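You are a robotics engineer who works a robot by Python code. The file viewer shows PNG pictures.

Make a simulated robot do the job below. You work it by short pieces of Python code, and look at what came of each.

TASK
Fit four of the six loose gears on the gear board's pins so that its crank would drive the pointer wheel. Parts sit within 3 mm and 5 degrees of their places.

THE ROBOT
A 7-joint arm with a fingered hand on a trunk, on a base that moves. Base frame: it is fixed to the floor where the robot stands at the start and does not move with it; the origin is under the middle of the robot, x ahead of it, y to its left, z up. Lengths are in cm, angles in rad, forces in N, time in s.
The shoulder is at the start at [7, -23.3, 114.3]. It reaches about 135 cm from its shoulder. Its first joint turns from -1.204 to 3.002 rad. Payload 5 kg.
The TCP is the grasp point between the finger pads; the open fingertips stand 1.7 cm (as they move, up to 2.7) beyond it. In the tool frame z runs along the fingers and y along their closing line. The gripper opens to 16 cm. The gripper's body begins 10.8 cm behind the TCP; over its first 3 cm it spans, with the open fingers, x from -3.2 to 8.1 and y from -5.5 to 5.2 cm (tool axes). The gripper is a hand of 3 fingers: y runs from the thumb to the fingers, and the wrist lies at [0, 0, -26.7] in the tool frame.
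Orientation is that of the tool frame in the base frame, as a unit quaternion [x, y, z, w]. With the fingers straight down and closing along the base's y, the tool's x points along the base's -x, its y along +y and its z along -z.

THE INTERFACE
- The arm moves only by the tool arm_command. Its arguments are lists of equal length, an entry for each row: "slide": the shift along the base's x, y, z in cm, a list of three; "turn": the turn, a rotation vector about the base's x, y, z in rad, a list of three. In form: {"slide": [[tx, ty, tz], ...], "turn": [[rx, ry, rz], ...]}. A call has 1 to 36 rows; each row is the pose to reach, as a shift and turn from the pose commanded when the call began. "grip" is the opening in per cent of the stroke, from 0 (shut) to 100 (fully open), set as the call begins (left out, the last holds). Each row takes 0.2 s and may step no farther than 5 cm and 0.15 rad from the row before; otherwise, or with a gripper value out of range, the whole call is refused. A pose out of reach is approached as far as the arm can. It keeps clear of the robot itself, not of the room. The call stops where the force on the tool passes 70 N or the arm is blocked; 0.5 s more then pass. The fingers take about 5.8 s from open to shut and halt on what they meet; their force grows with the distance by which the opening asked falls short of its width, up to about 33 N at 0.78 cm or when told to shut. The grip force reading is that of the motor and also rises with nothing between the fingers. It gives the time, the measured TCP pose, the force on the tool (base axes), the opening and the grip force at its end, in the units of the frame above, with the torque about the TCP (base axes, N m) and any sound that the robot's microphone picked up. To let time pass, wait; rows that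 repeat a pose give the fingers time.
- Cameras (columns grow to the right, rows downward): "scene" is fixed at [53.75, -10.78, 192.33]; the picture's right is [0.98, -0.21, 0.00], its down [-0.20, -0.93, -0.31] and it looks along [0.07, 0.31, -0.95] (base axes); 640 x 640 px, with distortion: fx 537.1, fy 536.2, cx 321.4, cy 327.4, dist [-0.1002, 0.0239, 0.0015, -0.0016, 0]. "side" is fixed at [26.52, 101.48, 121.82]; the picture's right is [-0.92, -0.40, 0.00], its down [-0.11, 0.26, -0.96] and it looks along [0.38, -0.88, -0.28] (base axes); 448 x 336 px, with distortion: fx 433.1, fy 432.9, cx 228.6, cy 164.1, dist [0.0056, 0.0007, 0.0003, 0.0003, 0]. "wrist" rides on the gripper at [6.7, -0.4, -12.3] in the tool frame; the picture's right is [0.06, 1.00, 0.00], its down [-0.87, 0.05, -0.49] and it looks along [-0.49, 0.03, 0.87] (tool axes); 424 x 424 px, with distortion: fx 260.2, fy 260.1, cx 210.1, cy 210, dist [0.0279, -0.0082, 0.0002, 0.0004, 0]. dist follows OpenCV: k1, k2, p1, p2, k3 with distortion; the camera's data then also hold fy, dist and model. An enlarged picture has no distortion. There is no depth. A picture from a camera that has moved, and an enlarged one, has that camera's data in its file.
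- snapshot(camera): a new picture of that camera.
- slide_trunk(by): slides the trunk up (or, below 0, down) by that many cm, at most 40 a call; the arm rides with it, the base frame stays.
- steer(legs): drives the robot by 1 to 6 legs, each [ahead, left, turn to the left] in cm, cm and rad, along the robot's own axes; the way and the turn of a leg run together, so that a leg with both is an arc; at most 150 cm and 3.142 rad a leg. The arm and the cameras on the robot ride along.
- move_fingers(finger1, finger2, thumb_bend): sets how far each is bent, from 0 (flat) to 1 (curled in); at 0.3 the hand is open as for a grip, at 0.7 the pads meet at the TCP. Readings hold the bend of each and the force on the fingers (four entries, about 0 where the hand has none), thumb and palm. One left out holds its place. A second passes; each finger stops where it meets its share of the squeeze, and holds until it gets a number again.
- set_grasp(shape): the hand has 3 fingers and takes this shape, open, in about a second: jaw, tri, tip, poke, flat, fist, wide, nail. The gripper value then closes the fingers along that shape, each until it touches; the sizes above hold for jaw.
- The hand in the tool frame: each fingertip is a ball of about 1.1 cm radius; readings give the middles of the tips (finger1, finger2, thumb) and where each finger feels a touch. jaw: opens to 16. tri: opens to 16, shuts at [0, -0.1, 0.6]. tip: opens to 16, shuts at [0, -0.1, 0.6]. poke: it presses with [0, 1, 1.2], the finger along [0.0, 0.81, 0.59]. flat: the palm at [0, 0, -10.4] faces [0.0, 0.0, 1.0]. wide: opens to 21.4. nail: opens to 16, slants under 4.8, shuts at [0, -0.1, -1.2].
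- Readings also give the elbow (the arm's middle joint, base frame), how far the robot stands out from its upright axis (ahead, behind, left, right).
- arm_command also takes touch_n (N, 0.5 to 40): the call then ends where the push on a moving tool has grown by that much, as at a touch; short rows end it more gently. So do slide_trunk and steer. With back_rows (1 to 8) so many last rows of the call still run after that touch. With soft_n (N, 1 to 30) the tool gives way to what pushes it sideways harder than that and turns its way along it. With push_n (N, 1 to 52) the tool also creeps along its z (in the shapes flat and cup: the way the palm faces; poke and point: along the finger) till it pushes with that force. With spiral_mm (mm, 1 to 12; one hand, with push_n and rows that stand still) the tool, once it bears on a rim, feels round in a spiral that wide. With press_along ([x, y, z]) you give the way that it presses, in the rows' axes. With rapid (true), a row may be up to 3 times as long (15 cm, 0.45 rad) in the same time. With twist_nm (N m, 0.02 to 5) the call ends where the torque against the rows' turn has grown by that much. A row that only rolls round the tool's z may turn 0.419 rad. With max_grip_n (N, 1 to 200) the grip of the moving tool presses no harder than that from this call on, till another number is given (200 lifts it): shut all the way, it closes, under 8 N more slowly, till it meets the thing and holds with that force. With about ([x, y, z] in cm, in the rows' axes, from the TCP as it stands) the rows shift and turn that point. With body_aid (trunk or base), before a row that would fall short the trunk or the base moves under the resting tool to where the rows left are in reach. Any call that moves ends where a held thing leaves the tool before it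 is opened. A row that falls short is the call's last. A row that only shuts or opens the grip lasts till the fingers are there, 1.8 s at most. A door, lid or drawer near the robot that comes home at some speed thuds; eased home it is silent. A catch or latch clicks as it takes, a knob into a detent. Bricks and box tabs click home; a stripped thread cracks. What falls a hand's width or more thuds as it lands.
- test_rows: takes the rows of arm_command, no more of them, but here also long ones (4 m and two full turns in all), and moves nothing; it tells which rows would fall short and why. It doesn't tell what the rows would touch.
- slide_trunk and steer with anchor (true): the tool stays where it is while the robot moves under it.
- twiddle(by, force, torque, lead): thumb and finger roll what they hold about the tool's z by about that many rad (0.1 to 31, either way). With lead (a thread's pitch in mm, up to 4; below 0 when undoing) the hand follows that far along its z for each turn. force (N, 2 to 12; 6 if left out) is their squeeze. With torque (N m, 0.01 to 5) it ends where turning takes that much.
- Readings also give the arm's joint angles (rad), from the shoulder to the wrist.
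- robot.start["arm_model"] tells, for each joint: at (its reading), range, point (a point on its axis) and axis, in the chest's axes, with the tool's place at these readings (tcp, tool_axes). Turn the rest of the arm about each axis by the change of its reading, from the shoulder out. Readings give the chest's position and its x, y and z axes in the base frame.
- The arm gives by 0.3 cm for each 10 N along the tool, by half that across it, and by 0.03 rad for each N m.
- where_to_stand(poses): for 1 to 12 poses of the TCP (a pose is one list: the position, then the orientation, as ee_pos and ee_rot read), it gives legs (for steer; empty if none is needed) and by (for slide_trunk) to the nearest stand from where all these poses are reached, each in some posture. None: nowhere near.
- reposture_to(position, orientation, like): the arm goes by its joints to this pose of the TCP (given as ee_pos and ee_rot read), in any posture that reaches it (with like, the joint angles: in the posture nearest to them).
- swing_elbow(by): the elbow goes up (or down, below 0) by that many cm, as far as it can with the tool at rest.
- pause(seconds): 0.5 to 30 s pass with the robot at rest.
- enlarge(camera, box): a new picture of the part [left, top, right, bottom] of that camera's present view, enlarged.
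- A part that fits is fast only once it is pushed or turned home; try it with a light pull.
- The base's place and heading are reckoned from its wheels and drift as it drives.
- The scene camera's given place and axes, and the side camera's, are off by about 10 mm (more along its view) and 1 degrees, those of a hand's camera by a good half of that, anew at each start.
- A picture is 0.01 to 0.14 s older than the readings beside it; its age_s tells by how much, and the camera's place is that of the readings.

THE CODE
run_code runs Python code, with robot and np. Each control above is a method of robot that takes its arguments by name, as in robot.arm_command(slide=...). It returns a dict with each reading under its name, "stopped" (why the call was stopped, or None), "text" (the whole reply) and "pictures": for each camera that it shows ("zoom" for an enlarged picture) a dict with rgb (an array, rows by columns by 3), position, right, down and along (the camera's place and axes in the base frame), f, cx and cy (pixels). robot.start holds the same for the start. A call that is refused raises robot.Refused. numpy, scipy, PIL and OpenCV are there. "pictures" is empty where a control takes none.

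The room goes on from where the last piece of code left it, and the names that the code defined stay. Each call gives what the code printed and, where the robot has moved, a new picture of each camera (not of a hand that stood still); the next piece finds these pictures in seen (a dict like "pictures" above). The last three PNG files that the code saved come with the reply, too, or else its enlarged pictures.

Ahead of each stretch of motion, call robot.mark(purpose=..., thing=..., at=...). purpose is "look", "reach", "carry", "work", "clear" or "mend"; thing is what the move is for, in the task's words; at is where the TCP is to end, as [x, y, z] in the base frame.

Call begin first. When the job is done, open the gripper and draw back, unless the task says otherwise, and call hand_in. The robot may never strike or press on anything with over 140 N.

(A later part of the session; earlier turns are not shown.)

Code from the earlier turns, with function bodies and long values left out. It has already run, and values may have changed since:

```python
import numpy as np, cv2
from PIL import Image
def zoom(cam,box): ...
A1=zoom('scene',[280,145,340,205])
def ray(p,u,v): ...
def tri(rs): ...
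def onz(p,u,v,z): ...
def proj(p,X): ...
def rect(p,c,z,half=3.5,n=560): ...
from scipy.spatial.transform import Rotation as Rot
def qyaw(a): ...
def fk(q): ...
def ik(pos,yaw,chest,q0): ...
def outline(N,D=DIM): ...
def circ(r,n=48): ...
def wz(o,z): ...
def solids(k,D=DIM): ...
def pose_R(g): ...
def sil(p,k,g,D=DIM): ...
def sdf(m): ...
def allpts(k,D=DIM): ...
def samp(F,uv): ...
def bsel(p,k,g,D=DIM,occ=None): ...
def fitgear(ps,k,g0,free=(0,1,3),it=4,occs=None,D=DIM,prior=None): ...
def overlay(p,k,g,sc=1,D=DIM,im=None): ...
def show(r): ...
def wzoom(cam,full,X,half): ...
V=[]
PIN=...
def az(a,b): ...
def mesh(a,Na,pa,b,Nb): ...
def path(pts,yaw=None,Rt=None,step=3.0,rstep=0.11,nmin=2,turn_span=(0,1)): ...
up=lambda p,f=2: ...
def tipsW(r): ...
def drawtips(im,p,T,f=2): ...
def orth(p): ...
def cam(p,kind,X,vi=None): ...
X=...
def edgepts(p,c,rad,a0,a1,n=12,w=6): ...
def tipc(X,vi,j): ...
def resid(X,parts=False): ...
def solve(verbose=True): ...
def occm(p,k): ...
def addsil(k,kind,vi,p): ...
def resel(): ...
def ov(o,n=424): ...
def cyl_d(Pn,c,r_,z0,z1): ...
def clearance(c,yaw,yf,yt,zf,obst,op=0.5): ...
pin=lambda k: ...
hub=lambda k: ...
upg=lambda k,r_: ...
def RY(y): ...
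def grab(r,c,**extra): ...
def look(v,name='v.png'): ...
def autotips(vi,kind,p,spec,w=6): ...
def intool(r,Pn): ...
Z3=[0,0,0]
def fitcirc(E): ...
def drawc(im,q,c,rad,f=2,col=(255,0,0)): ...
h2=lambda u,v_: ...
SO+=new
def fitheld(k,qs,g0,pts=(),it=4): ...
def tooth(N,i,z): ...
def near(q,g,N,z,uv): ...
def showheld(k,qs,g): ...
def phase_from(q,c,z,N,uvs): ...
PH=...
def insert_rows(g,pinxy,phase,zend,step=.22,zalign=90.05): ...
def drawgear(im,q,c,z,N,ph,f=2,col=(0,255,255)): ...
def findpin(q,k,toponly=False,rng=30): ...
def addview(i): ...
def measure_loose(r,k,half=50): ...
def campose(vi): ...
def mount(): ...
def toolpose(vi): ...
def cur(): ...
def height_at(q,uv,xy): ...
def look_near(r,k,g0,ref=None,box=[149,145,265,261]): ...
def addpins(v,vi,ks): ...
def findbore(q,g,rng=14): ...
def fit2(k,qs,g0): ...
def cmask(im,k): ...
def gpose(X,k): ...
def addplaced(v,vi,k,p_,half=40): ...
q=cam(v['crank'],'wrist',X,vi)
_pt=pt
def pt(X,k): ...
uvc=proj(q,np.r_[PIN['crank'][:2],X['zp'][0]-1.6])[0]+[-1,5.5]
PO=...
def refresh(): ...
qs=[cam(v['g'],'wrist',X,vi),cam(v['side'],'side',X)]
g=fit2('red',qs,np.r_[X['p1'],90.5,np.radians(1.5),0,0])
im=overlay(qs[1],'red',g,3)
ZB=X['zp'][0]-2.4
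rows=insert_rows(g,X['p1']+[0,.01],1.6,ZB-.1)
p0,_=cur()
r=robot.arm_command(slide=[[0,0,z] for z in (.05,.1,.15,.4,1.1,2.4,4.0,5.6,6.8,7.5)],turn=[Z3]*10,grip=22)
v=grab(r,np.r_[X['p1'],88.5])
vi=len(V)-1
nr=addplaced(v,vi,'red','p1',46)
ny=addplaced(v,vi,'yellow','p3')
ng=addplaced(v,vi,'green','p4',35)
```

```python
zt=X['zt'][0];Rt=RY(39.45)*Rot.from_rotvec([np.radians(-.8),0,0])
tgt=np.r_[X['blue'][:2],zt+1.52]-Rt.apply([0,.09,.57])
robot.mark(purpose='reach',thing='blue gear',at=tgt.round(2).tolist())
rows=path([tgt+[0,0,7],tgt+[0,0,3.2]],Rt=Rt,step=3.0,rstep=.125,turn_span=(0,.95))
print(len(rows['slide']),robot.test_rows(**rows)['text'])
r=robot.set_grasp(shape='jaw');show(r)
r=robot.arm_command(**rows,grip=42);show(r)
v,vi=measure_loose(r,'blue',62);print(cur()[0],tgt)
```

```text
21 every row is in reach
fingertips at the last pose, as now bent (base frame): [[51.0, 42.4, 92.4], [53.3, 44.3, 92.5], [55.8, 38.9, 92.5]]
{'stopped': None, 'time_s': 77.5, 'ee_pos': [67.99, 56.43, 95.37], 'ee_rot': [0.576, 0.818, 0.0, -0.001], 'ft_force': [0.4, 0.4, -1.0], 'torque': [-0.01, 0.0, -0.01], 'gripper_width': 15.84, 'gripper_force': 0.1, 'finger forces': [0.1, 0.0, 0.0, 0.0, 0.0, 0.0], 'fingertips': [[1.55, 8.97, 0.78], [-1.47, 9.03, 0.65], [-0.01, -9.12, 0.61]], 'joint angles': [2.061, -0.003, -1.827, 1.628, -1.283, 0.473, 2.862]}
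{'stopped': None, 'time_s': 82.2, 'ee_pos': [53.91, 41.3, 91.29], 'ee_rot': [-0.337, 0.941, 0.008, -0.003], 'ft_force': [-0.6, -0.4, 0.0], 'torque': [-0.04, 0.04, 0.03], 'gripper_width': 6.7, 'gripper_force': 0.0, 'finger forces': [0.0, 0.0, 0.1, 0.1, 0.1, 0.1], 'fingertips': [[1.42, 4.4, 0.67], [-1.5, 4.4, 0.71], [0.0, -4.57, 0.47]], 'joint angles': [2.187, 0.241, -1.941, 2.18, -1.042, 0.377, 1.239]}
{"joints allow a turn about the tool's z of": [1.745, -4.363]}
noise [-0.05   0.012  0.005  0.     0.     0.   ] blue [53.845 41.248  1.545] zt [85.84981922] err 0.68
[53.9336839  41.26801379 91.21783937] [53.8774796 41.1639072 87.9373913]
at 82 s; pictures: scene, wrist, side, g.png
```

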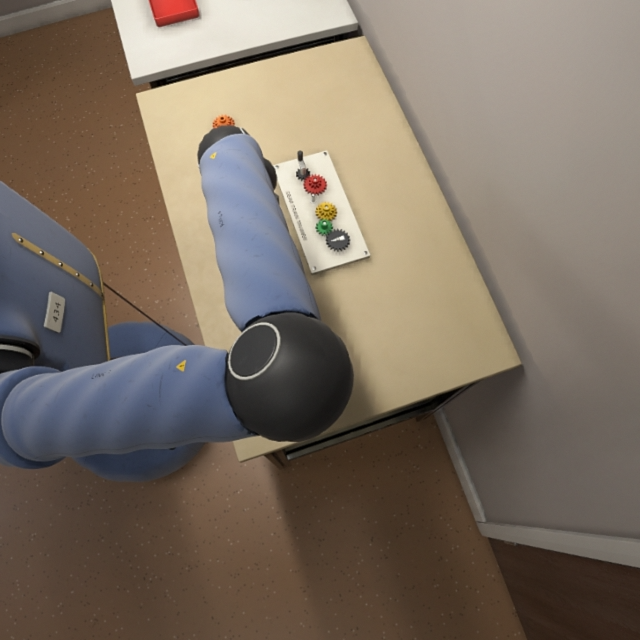

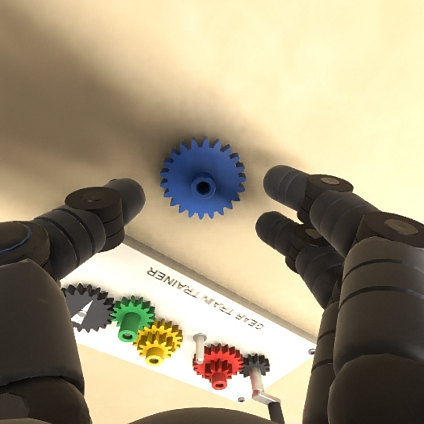

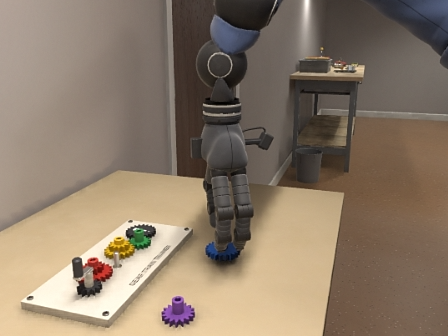

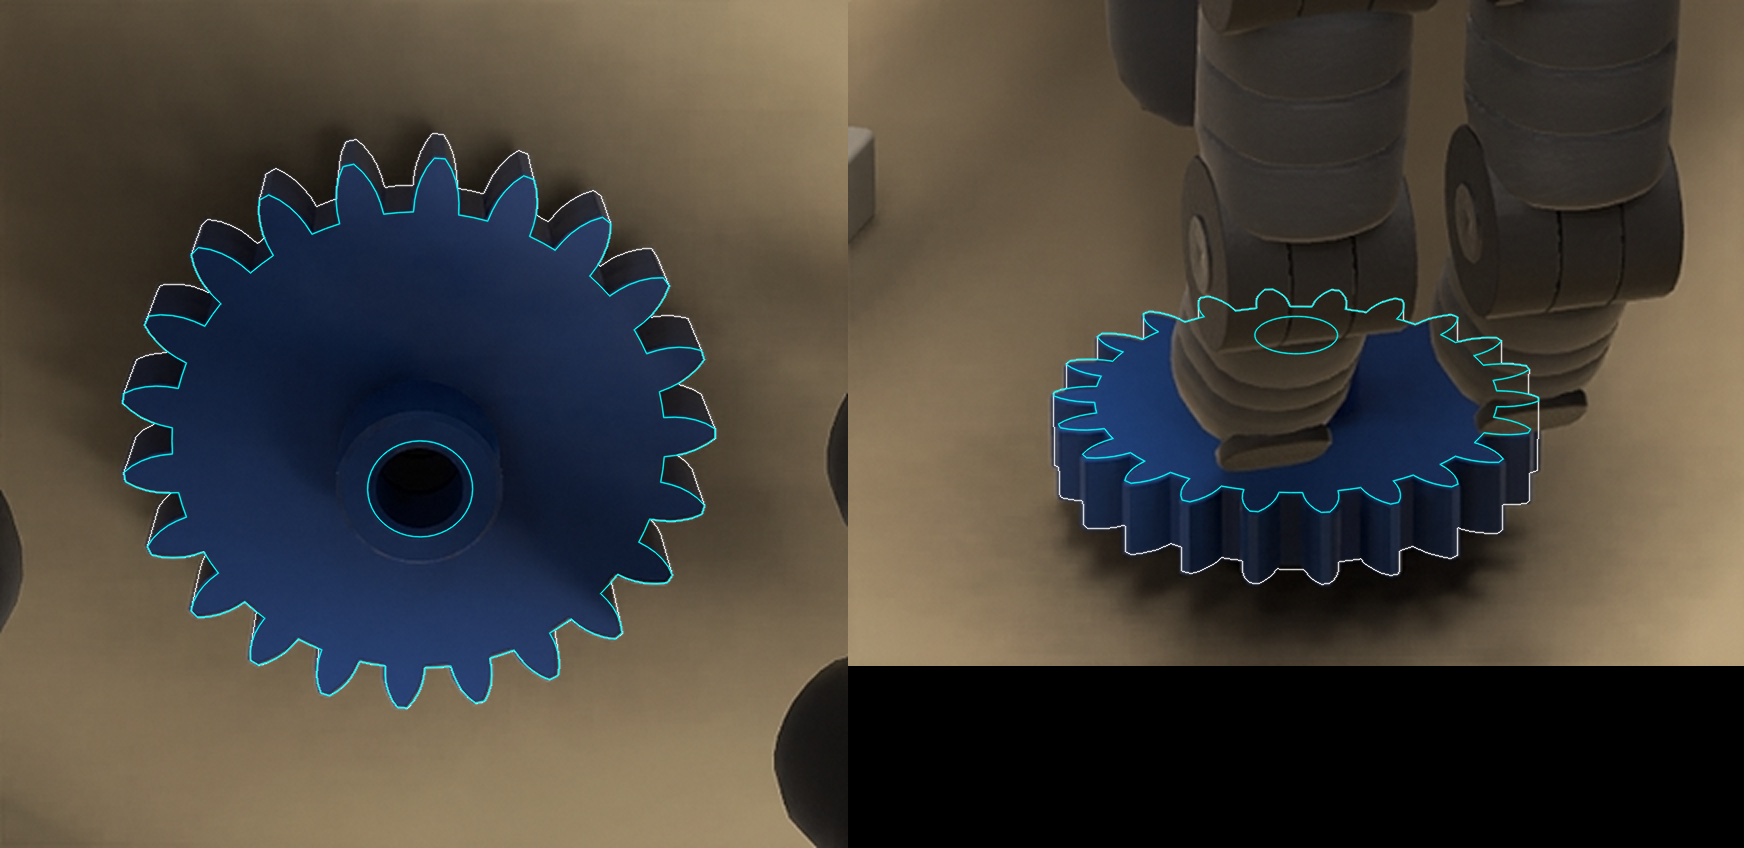

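```python
addpins(v,vi,('p2',));solve(False)
nr=addplaced(v,vi,'red','p1',36);ny=addplaced(v,vi,'yellow','p3',36)
for _ in range(2): resel();solve(False)
print([o['err'] for o in SO[-3:]],np.degrees(X[nr]),np.degrees(X[ny]),X['n%d'%vi].round(3))
zt=X['zt'][0];tgt=np.r_[X['blue'][:2],zt+1.52]-Rt.apply([.02,.09,.57])
r=robot.arm_command(**path([tgt+[0,0,1.7],tgt],Rt=Rt,step=.6,turn_span=(0,.5)),touch_n=3);show(r)
v,vi=measure_loose(r,'blue',70)
p_,R_=cur();off=R_.inv().apply(np.r_[X['blue'][:2],zt+1.52]-p_);print(off)
if not r['stopped'] and np.abs(off-[.02,.09,.57]).max()<.1:
    r=robot.arm_command(slide=[Z3],turn=[Z3],grip=0,max_grip_n=7);show(r)
    v,vi,g=look_near(r,'blue',gpose(X,'blue'),box=[135,125,275,265])
```

```text
p2 [-1.   0.5]
[np.float64(0.69), np.float64(0.76), np.float64(1.06)] [4.33001753] [5.6497644] [-0.056  0.009  0.01   0.     0.     0.001]
{'stopped': None, 'time_s': 84.3, 'ee_pos': [53.94, 41.17, 88.09], 'ee_rot': [-0.337, 0.941, 0.006, -0.001], 'ft_force': [-0.5, 0.9, 0.5], 'torque': [-0.01, 0.0, 0.0], 'gripper_width': 6.7, 'gripper_force': 0.1, 'finger forces': [0.1, 0.0, 0.0, 0.1, 0.0, 0.1], 'fingertips': [[1.42, 4.4, 0.67], [-1.5, 4.4, 0.71], [0.0, -4.57, 0.47]], 'joint angles': [2.15, 0.225, -1.972, 2.189, -1.026, 0.312, 1.246]}
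{"joints allow a turn about the tool's z of": [1.745, -4.363]}
noise [-0.024 -0.09  -0.026 -0.001  0.    -0.   ] blue [53.841 41.299  1.545] zt [85.87314228] err 0.57
[0.05629964 0.14202635 0.68785115]
at 84 s; pictures: scene, wrist, side, g.png
```

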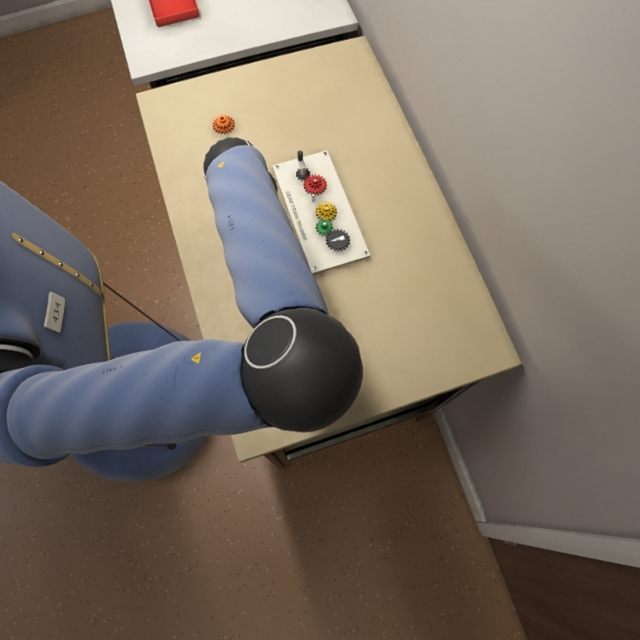

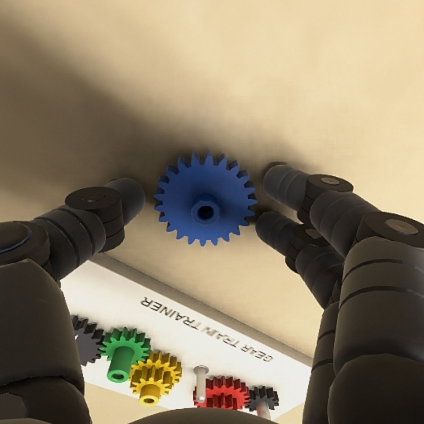

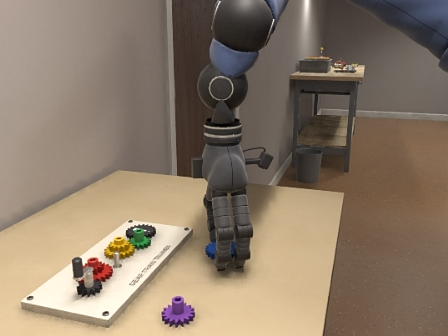

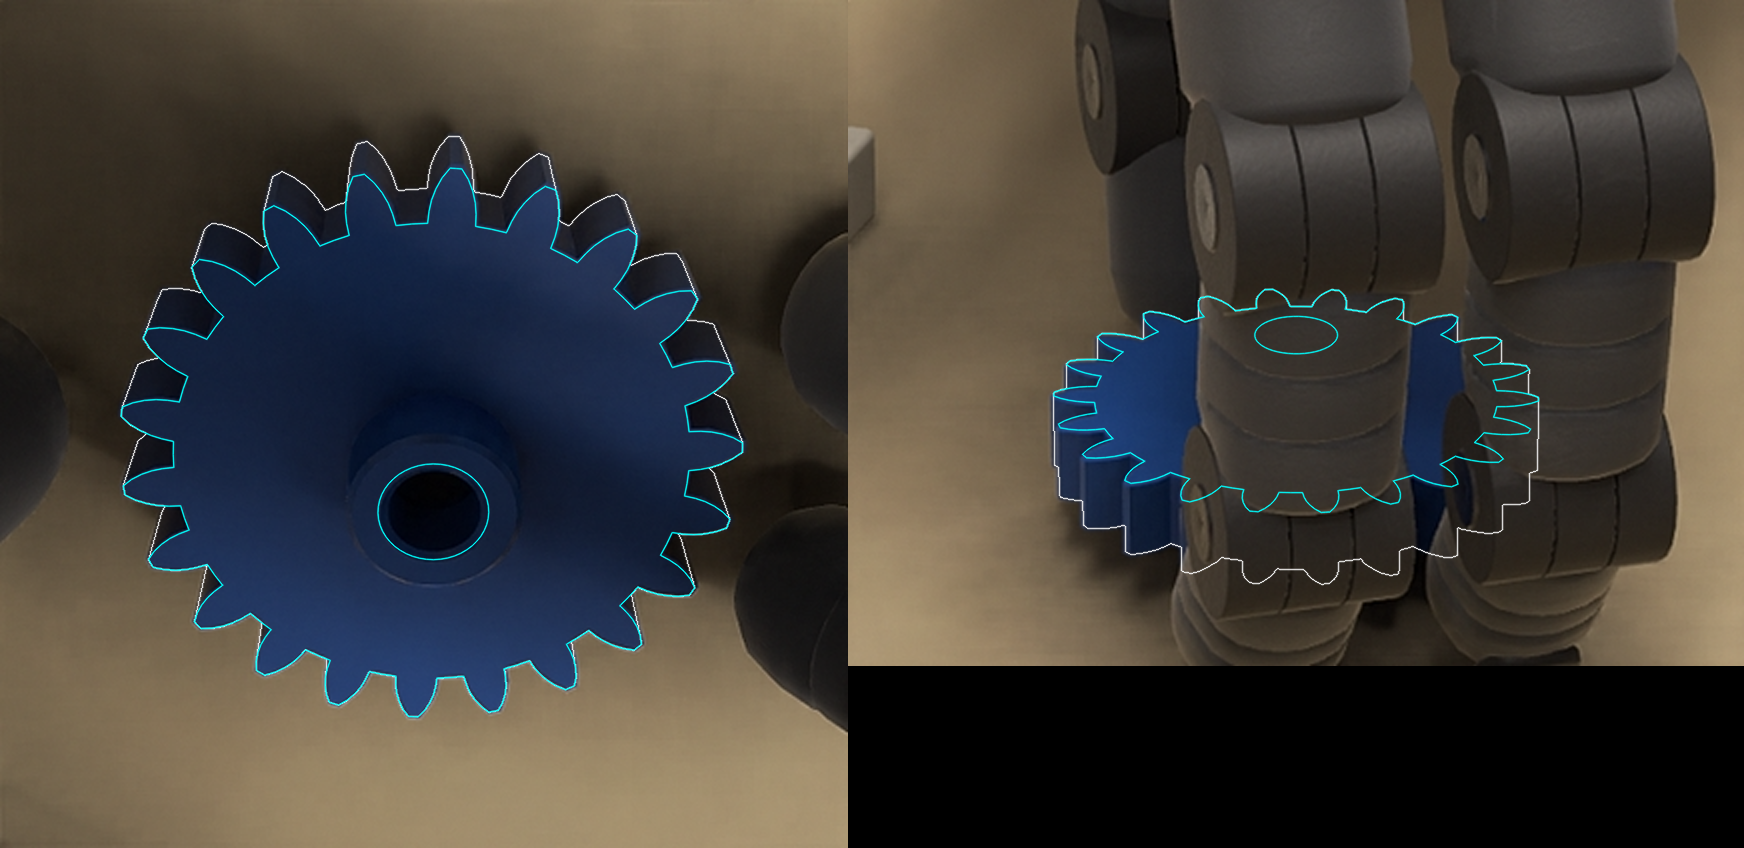

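```python
d=R_.apply([.03,.04,.09]).round(3).tolist()
r=robot.arm_command(slide=[d]*8,turn=[Z3]*8,grip=0,max_grip_n=7);show(r)
v,vi,g=look_near(r,'blue',gpose(X,'blue'),box=[135,125,275,265])
```

```text
{'stopped': None, 'time_s': 86.0, 'ee_pos': [53.95, 41.2, 87.93], 'ee_rot': [-0.337, 0.941, 0.006, 0.0], 'ft_force': [0.1, 0.4, -0.3], 'torque': [-0.03, 0.0, -0.02], 'gripper_width': 5.01, 'gripper_force': 6.8, 'finger forces': [3.7, 3.9, 0.0, 0.0, 7.8, 0.0], 'fingertips': [[1.5, 3.56, 0.7], [-1.43, 3.72, 0.69], [0.02, -3.76, 0.54]], 'joint angles': [2.149, 0.223, -1.972, 2.19, -1.026, 0.311, 1.248]}
{'mean force': [0.0, -0.09, 0.26], 'touch': [[1.25, 2.85, 0.53], [-1.23, 2.85, 0.59], [-0.06, -2.74, 0.59]], "joints allow a turn about the tool's z of": [1.745, -4.363]}
blue pos [53.807 41.376 85.891] phase,tilt [ 8.828e+01 -3.700e-01  2.000e-02] sd [0.028 0.023 0.032] [0.32 0.73 0.81] [183, 157]
tool [53.93 41.26 87.97] gear in tool [0.03 0.14 2.08]
at 86 s; pictures: scene, wrist, side, g.png
```

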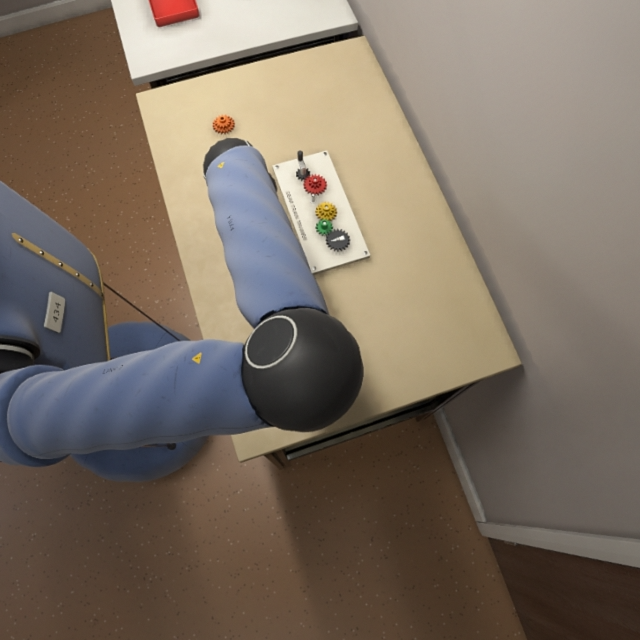

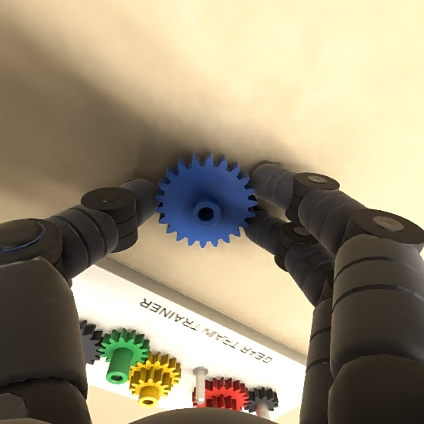

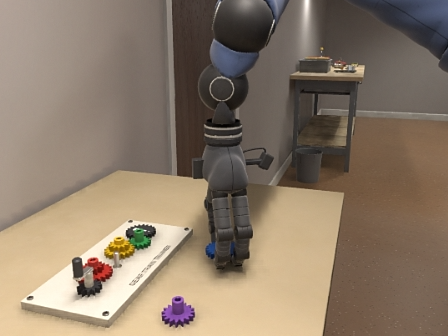

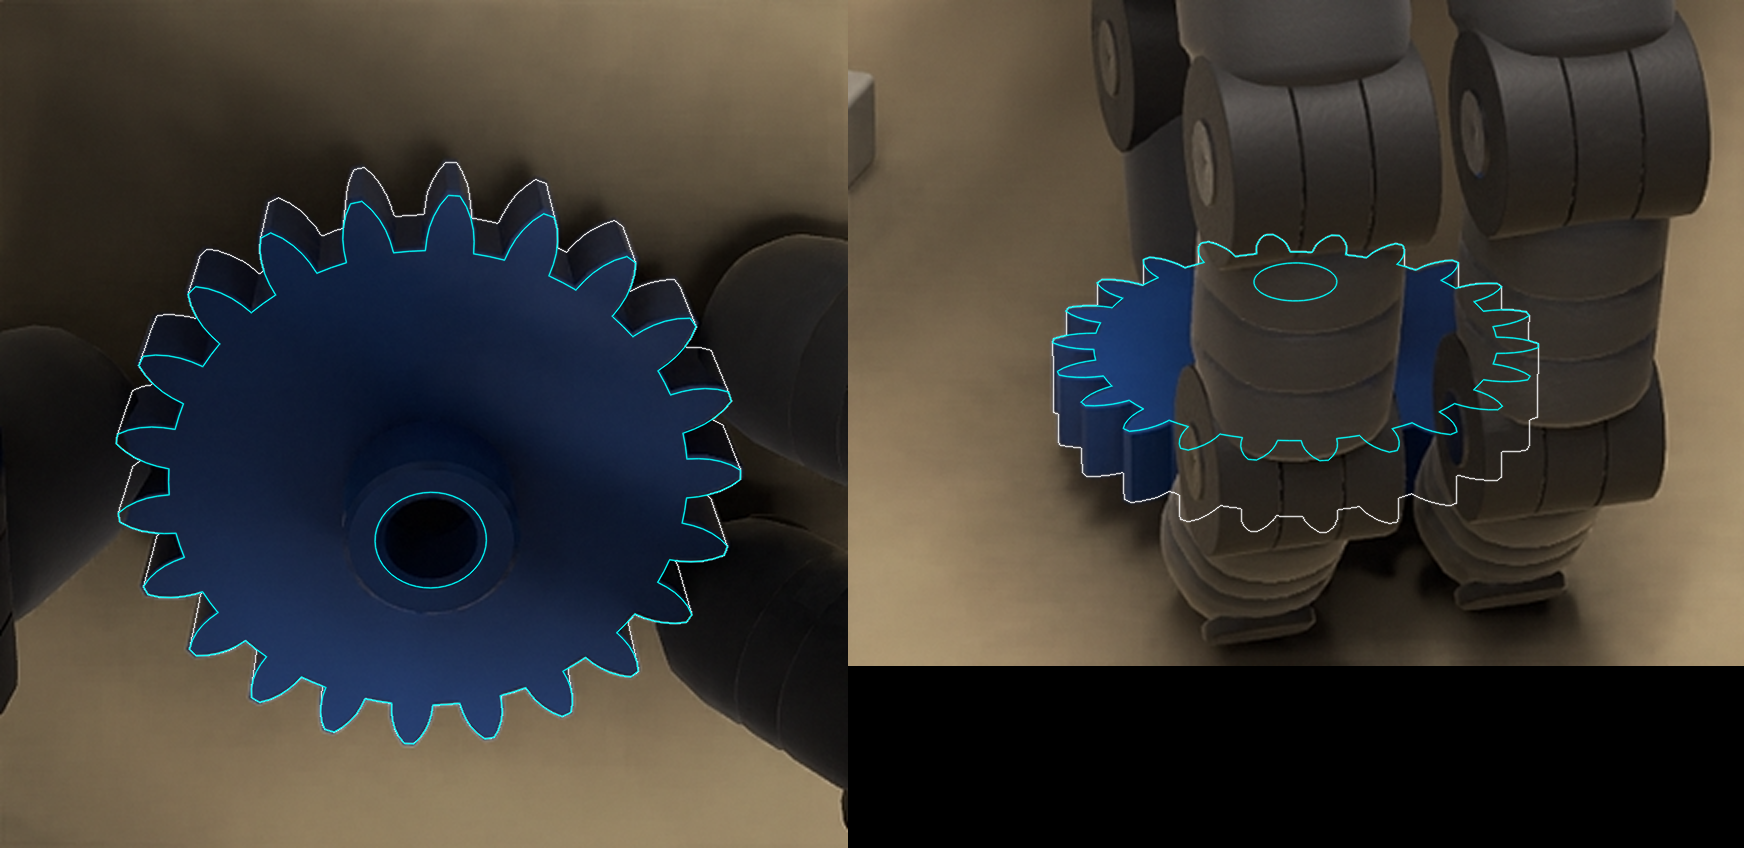

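```python
p0,R0_=toolpose(vi);rel=R0_.inv().apply(g[:3]-p0)
Rt=Rot.from_rotvec([0,0,np.radians(55.4)])*cur()[1]
tgt=np.r_[X['p2'],90.5]-Rt.apply(rel)
robot.mark(purpose='carry',thing='blue gear',at=[*tgt[:2].round(2).tolist(),89.35])
rows=path([[p0[0],p0[1],94.5],tgt+[0,0,1.8],tgt],Rt=Rt,step=2.2,turn_span=(.12,.85))
r=robot.arm_command(**rows);show(r)
v=grab(r,np.r_[X['p2'],90.6]);vi=len(V)-1;v['g']=zoom('wrist',[135,125,275,265]);look(v)
```

```text
{'stopped': None, 'time_s': 89.6, 'ee_pos': [66.84, 52.84, 92.56], 'ee_rot': [0.737, -0.676, -0.006, 0.003], 'ft_force': [-0.6, 0.2, -0.2], 'torque': [0.0, -0.01, 0.01], 'gripper_width': 4.97, 'gripper_force': 7.0, 'finger forces': [3.7, 3.8, 0.1, 0.0, 7.7, 0.0], 'fingertips': [[1.5, 3.56, 0.7], [-1.43, 3.72, 0.69], [0.02, -3.76, 0.54]], 'joint angles': [2.213, -0.002, -2.068, 1.756, -0.96, 0.553, 0.105]}
{'touch': [[1.21, 2.92, 0.58], [-1.22, 2.94, 0.58], [-0.03, -2.75, 0.49]], "joints allow a turn about the tool's z of": [2.967, -3.142]}
at 90 s; pictures: scene, wrist, side, v.png
```

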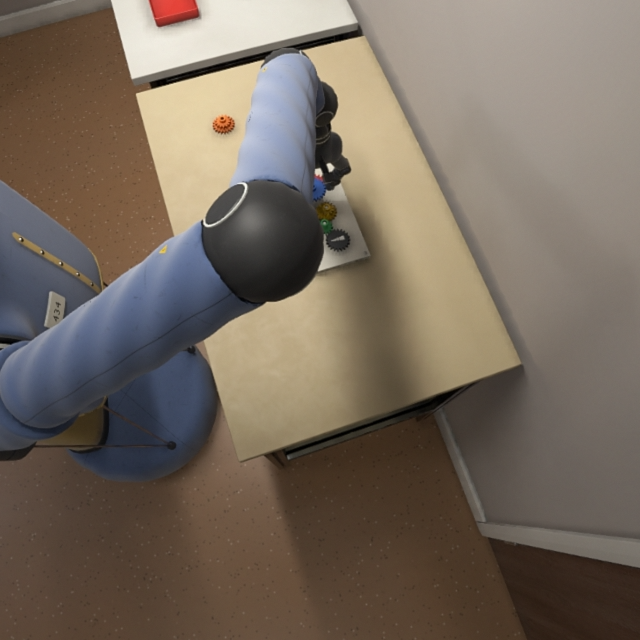

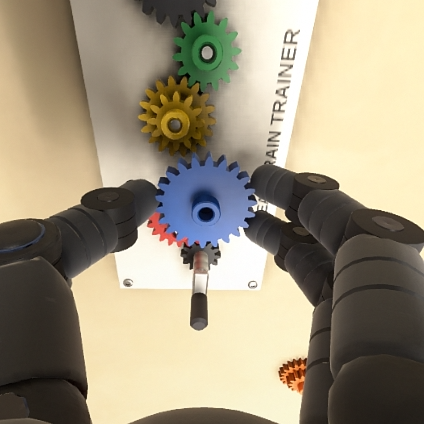

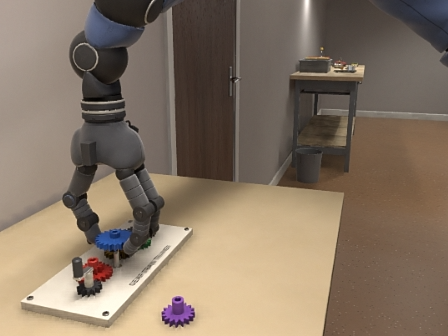

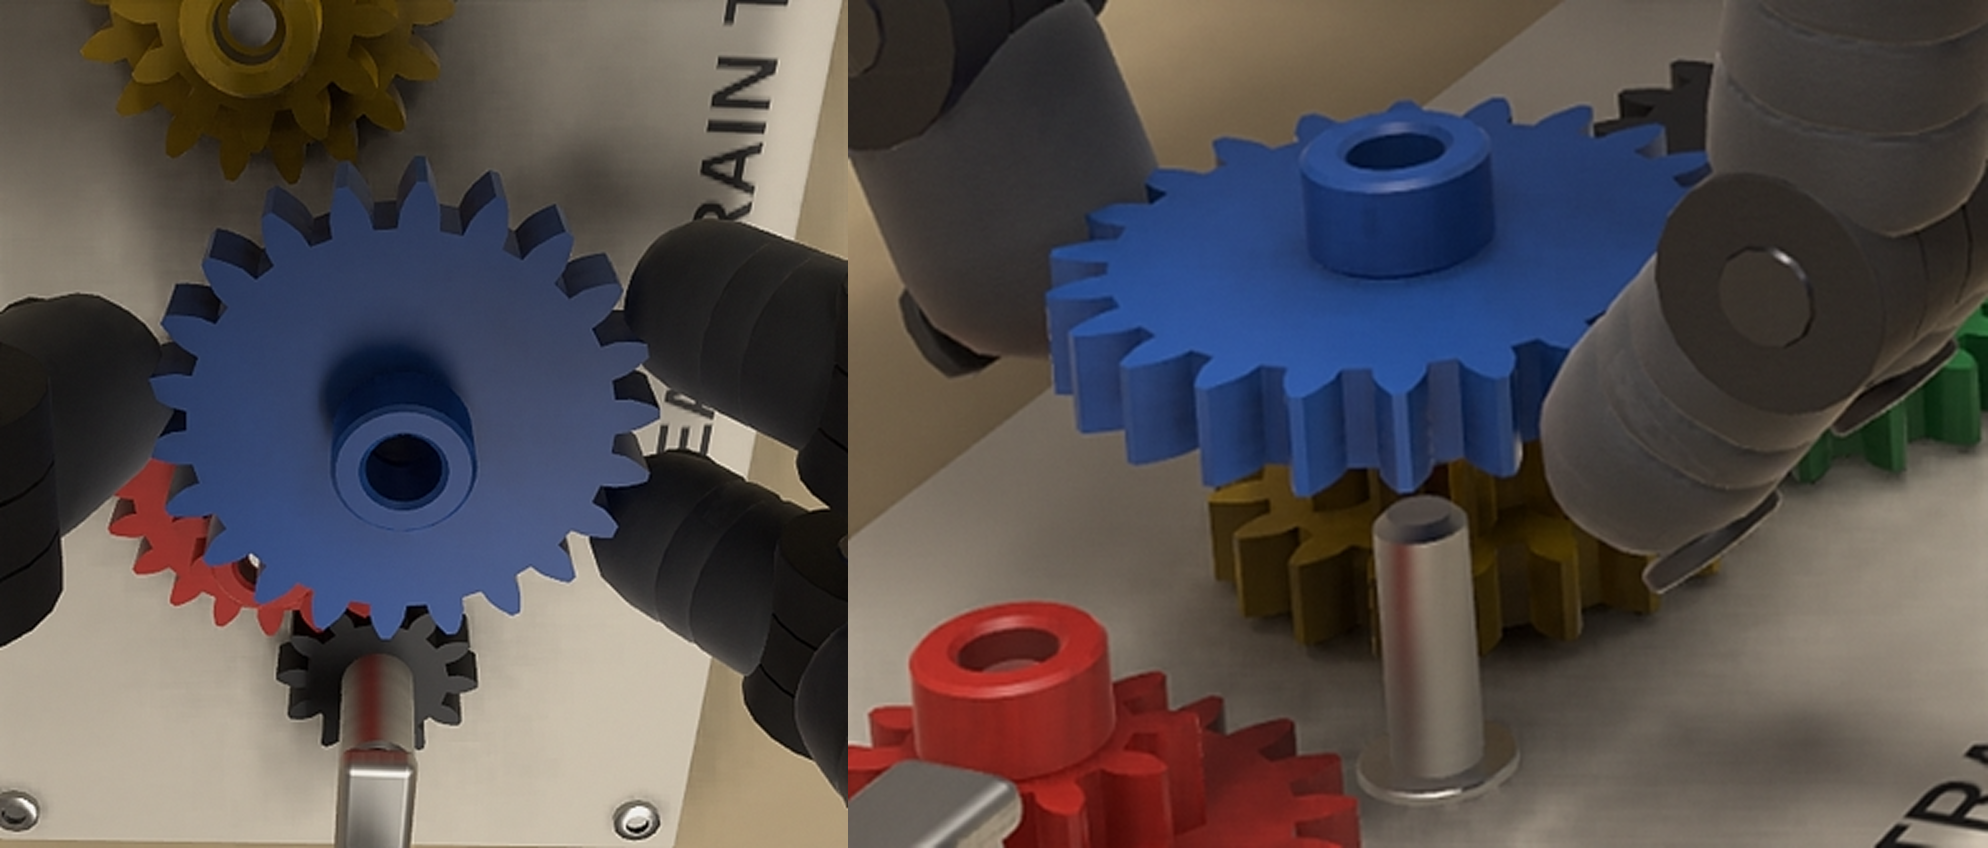

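```python
PO+=[('s1','wrist',vi,v['tips'],h2(636,821),1.),('s2','wrist',vi,v['tips'],h2(15,812),1.5),('p3','wrist',vi,v['tips'],h2(252,21),1.)]
solve(False)
ny=addplaced(v,vi,'yellow','p3',48);ng=addplaced(v,vi,'green','p4',48)
for _ in range(3): resel();solve(False)
refresh()
for k,n in (('yellow',ny),('green',ng)): PH[k]=float(np.degrees(X[n][0]))
print(PH,[o['err'] for o in SO[-2:]],X['n%d'%vi].round(3),[(n,x.round(1).tolist()) for n,x in resid(X,True) if n[0]=='pt' and n[3]==vi])
qs=[cam(v['g'],'wrist',X,vi),cam(v['side'],'side',X)]
g=fit2('blue',qs,np.r_[X['p2'],90.5,np.radians(12.8),0,0])
print('pin',X['p2'],X['zp'],'from yellow',mesh('p3',12,PH['yellow'],'p2',22),'from red',mesh('p1',10,4.15,'p2',22))
im=overlay(qs[1],'blue',g,3);drawc(im,qs[1],pt(X,'p2')-[0,0,.12],.4,3,(0,255,0));drawc(im,qs[1],np.r_[g[:2],X['zp']-.7],.4,3,(0,0,255));Image.fromarray(im).save('s.png')
```

```text
{'ptr': np.float64(2.1376209634611953), 'crank': np.float64(7.203054647342905), 'green': -11.156529900476833, 'yellow': 5.863054014846635, 'red': 4.007504491889619} [np.float64(1.35), np.float64(1.37)] [-0.015 -0.033 -0.022 -0.     0.    -0.001] [(('pt', 's1', 'wrist', 26), [-0.3, 0.4]), (('pt', 's2', 'wrist', 26), [-0.2, -0.1]), (('pt', 'p3', 'wrist', 26), [-0.7, 1.1])]
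blue pos [66.652 53.014 90.489] phase,tilt [13.11  0.02 -0.15] sd [0.015 0.014 0.013] [0.23 0.35 0.46] [129, 139]
blue pos [66.65  53.019 90.491] phase,tilt [13.07 -0.07 -0.3 ] sd [0.015 0.015 0.012] [0.23 0.32 0.4 ] [128, 139]
pin [66.76465818 52.92197938] [89.70049141] from yellow 13.02401028089707 from red 12.324037100658309
at 90 s; pictures: g.png, s.png
```

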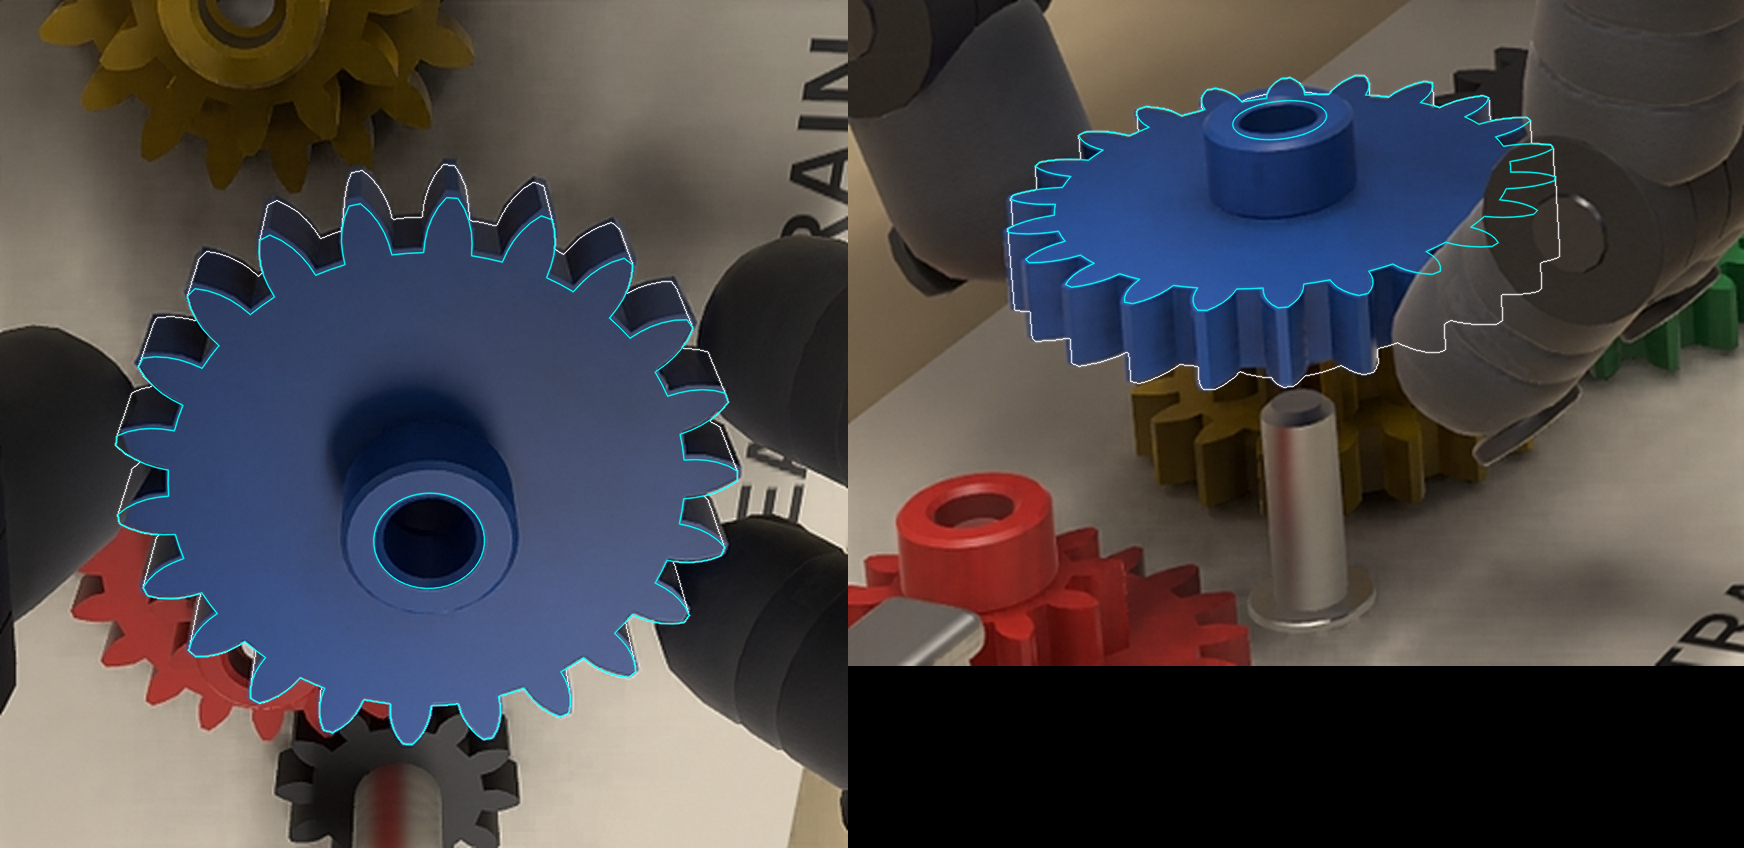

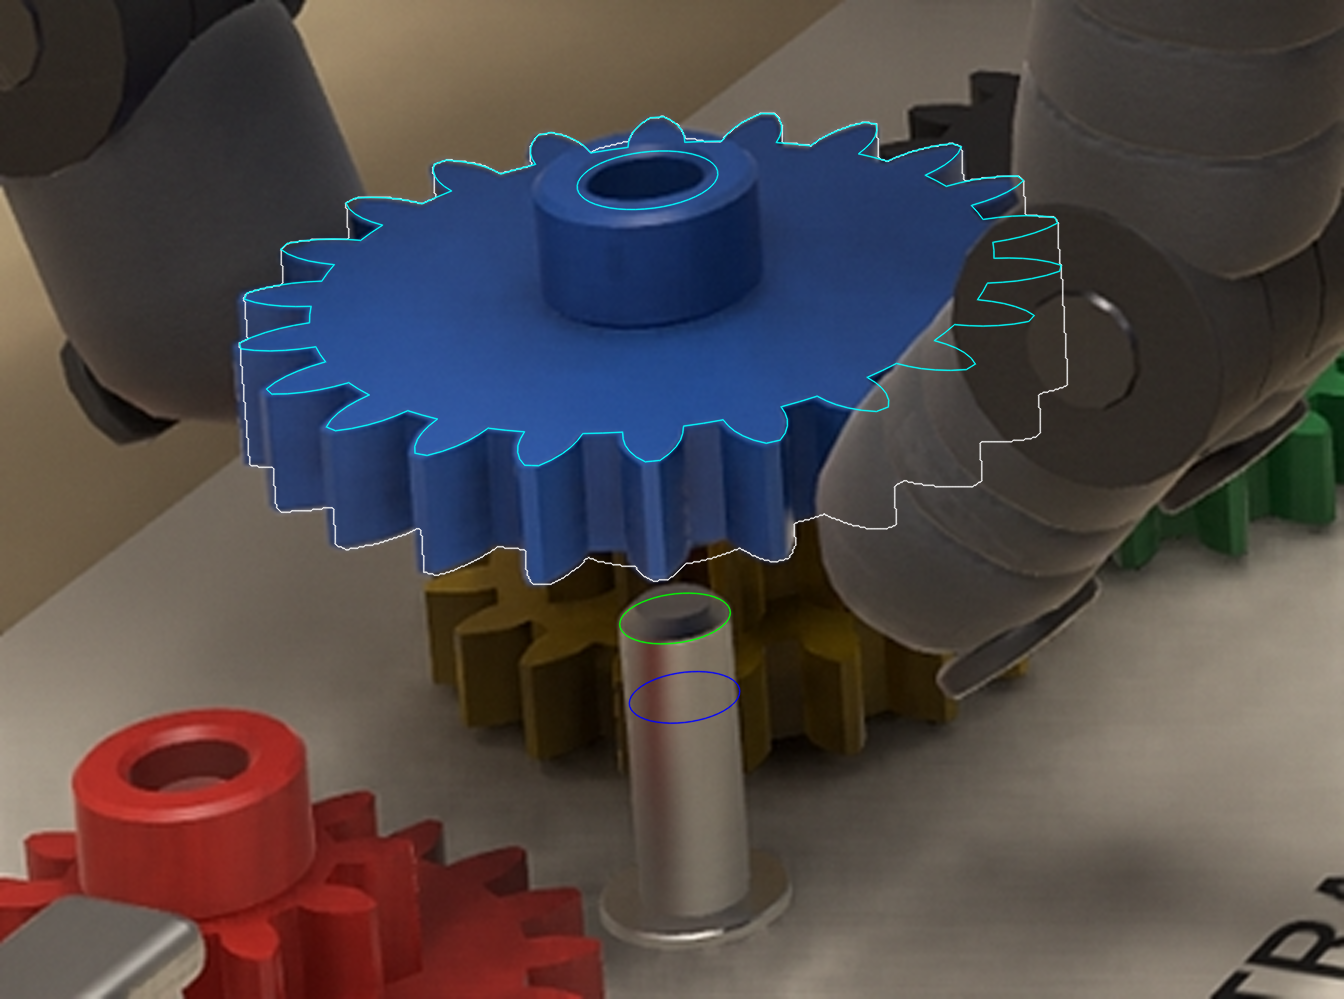

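```python
ZB=X['zp'][0]-2.4
rows=insert_rows(g,X['p2']+[-.01,.015],12.7,ZB-.1);print(len(rows['slide']),rows['slide'][-1],rows['turn'][-1],rows['about'])
r=robot.arm_command(**rows,touch_n=3.5);show(r)
v=grab(r,np.r_[X['p2'],89]);vi=len(V)-1;v['g']=zoom('wrist',[135,125,275,265]);look(v)
```

```text
16 [0.1048, -0.0819, -3.291] [0.00124, 0.00525, -0.00639] [-0.168, 0.008, -2.12]
{'stopped': None, 'time_s': 93.1, 'ee_pos': [66.95, 52.79, 89.32], 'ee_rot': [0.735, -0.678, -0.006, 0.002], 'ft_force': [0.1, 1.7, -0.1], 'torque': [0.02, 0.01, 0.03], 'gripper_width': 4.97, 'gripper_force': 7.2, 'finger forces': [3.4, 4.5, 0.0, 0.1, 7.5, 0.0], 'fingertips': [[1.5, 3.56, 0.7], [-1.43, 3.72, 0.69], [0.02, -3.76, 0.54]], 'joint angles': [2.169, -0.005, -2.08, 1.761, -0.951, 0.504, 0.117]}
{'touch': [[1.21, 2.82, 0.56], [-1.29, 2.92, 0.57], [0.15, -2.88, 0.58]], "joints allow a turn about the tool's z of": [2.967, -2.967]}
at 93 s; pictures: scene, wrist, side, v.png
```

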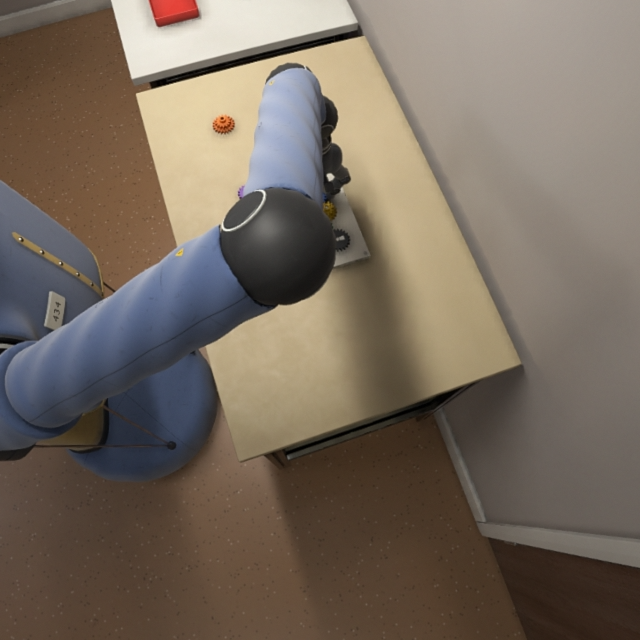

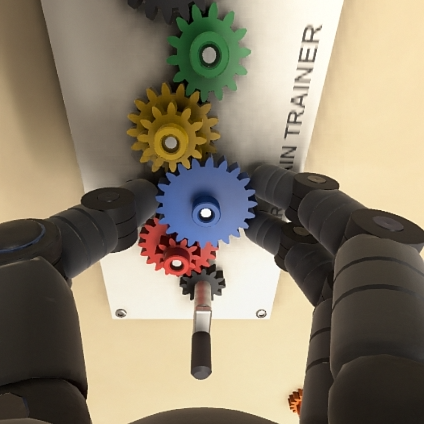

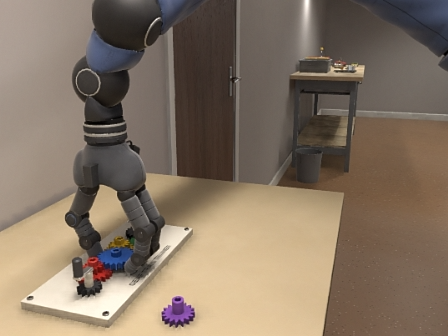

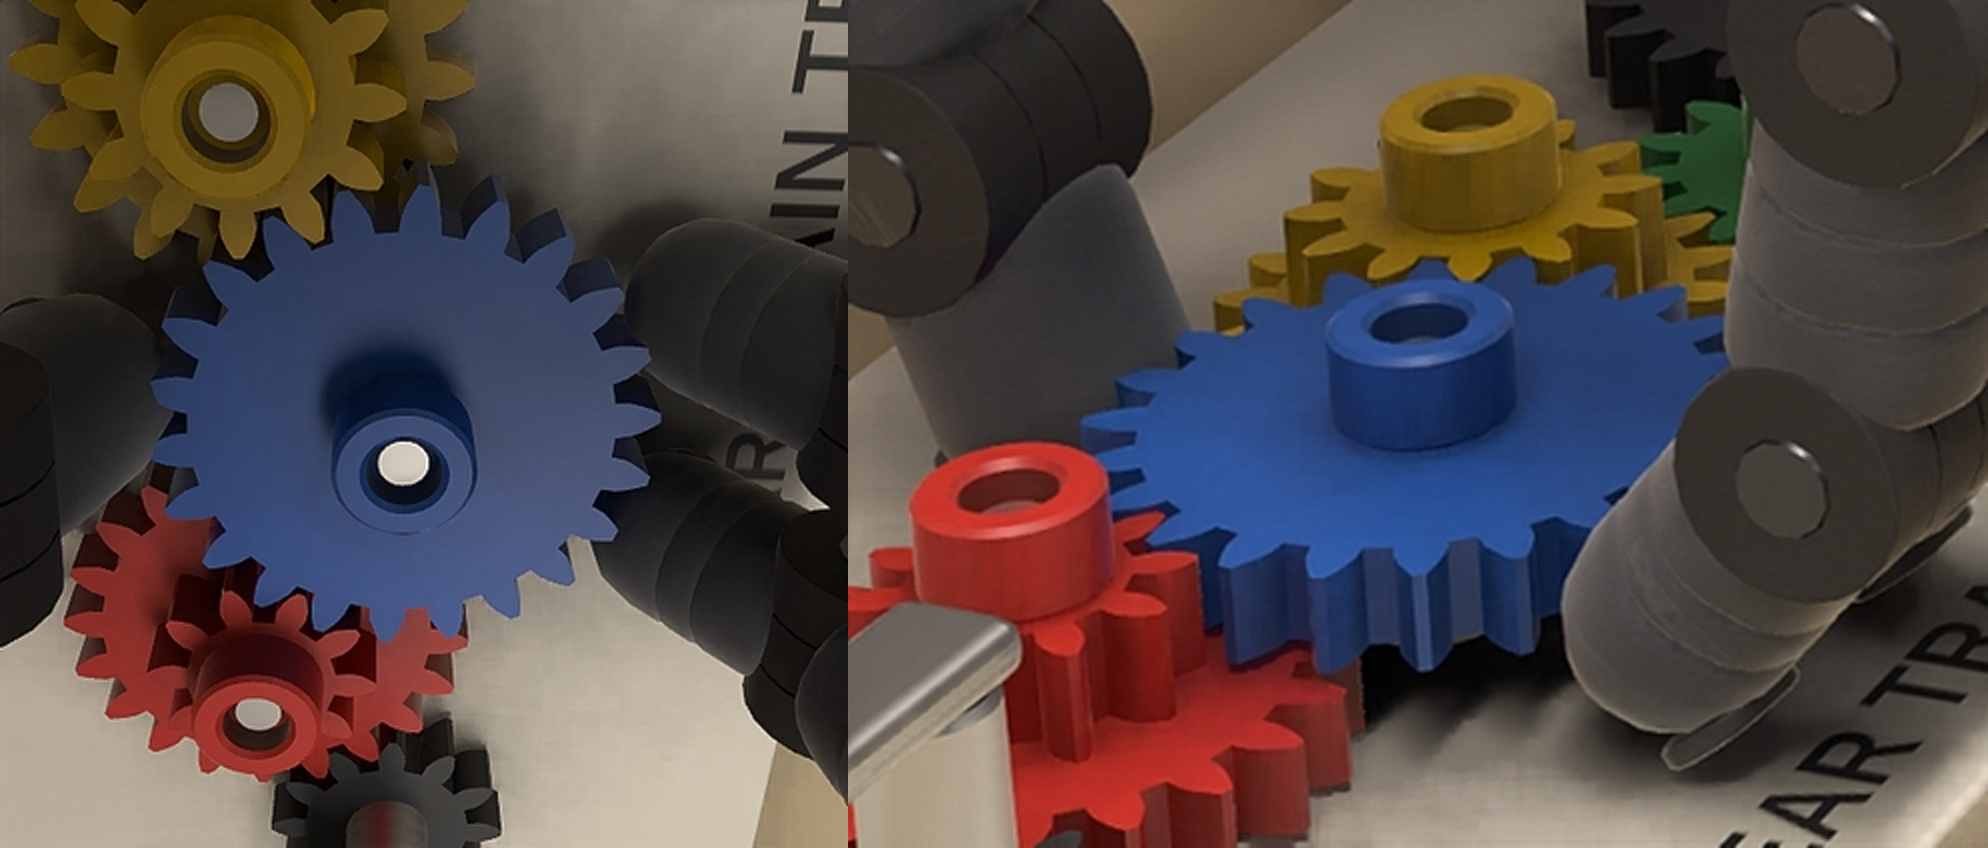

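```python
PO+=[('p2','wrist',vi,v['tips'],h2(403.5,463),1.),('p3','wrist',vi,v['tips'],h2(229,113),1.),('p1','wrist',vi,v['tips'],h2(259,713),1.5)]
solve(False)
qs=[cam(v['g'],'wrist',X,vi),cam(v['side'],'side',X)]
g=fit2('blue',qs,np.r_[X['p2'],ZB,np.radians(12.7),0,0]);print(X['p2'],X['zp']-2.4)
if abs(g[2]-(X['zp'][0]-2.4))<.08:
    p0,_=cur()
    robot.mark(purpose='clear',thing='blue gear',at=[51,39,102])
    r=robot.arm_command(slide=[[0,0,z] for z in (0,.02,.1,.4,1.1,2.4,4.0,5.5)],turn=[Z3]*8,grip=45);show(r)
    r=robot.arm_command(**path([p0+[0,0,11],[51,39,102]],step=3.0,nmin=16),grip=100);show(r)
```

```text
blue pos [66.771 52.914 87.254] phase,tilt [12.43  0.4  -0.35] sd [0.019 0.014 0.013] [0.25 0.39 0.52] [156, 128]
blue pos [66.768 52.919 87.256] phase,tilt [12.36  0.27 -0.44] sd [0.018 0.014 0.013] [0.25 0.34 0.47] [154, 125]
[66.75194044 52.92197215] [87.305047]
{'stopped': None, 'time_s': 96.6, 'ee_pos': [66.99, 52.69, 94.95], 'ee_rot': [0.735, -0.678, -0.006, 0.002], 'ft_force': [-0.7, 0.6, 0.2], 'torque': [0.02, 0.01, 0.01], 'gripper_width': 7.11, 'gripper_force': 0.1, 'finger forces': [0.0, 0.1, 0.0, 0.0, 0.0, 0.0], 'fingertips': [[1.56, 4.61, 0.73], [-1.5, 4.56, 0.79], [-0.03, -4.75, 0.53]], 'joint angles': [2.234, 0.01, -2.053, 1.749, -0.979, 0.581, 0.099]}
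{"joints allow a turn about the tool's z of": [2.967, -3.142]}
{'stopped': None, 'time_s': 100.8, 'ee_pos': [51.01, 39.08, 101.73], 'ee_rot': [0.735, -0.678, -0.006, 0.002], 'ft_force': [1.1, -0.5, 0.3], 'torque': [-0.01, 0.01, -0.03], 'gripper_width': 15.98, 'gripper_force': 0.1, 'finger forces': [0.1, 0.0, 0.0, 0.0, 0.0, 0.0], 'fingertips': [[1.5, 9.14, 0.74], [-1.54, 9.14, 0.7], [0.04, -9.16, 0.48]], 'joint angles': [2.398, 0.297, -1.922, 2.218, -0.998, 0.581, 0.298]}
{"joints allow a turn about the tool's z of": [2.618, -3.316]}
at 101 s; pictures: scene, wrist, side, g.png
```

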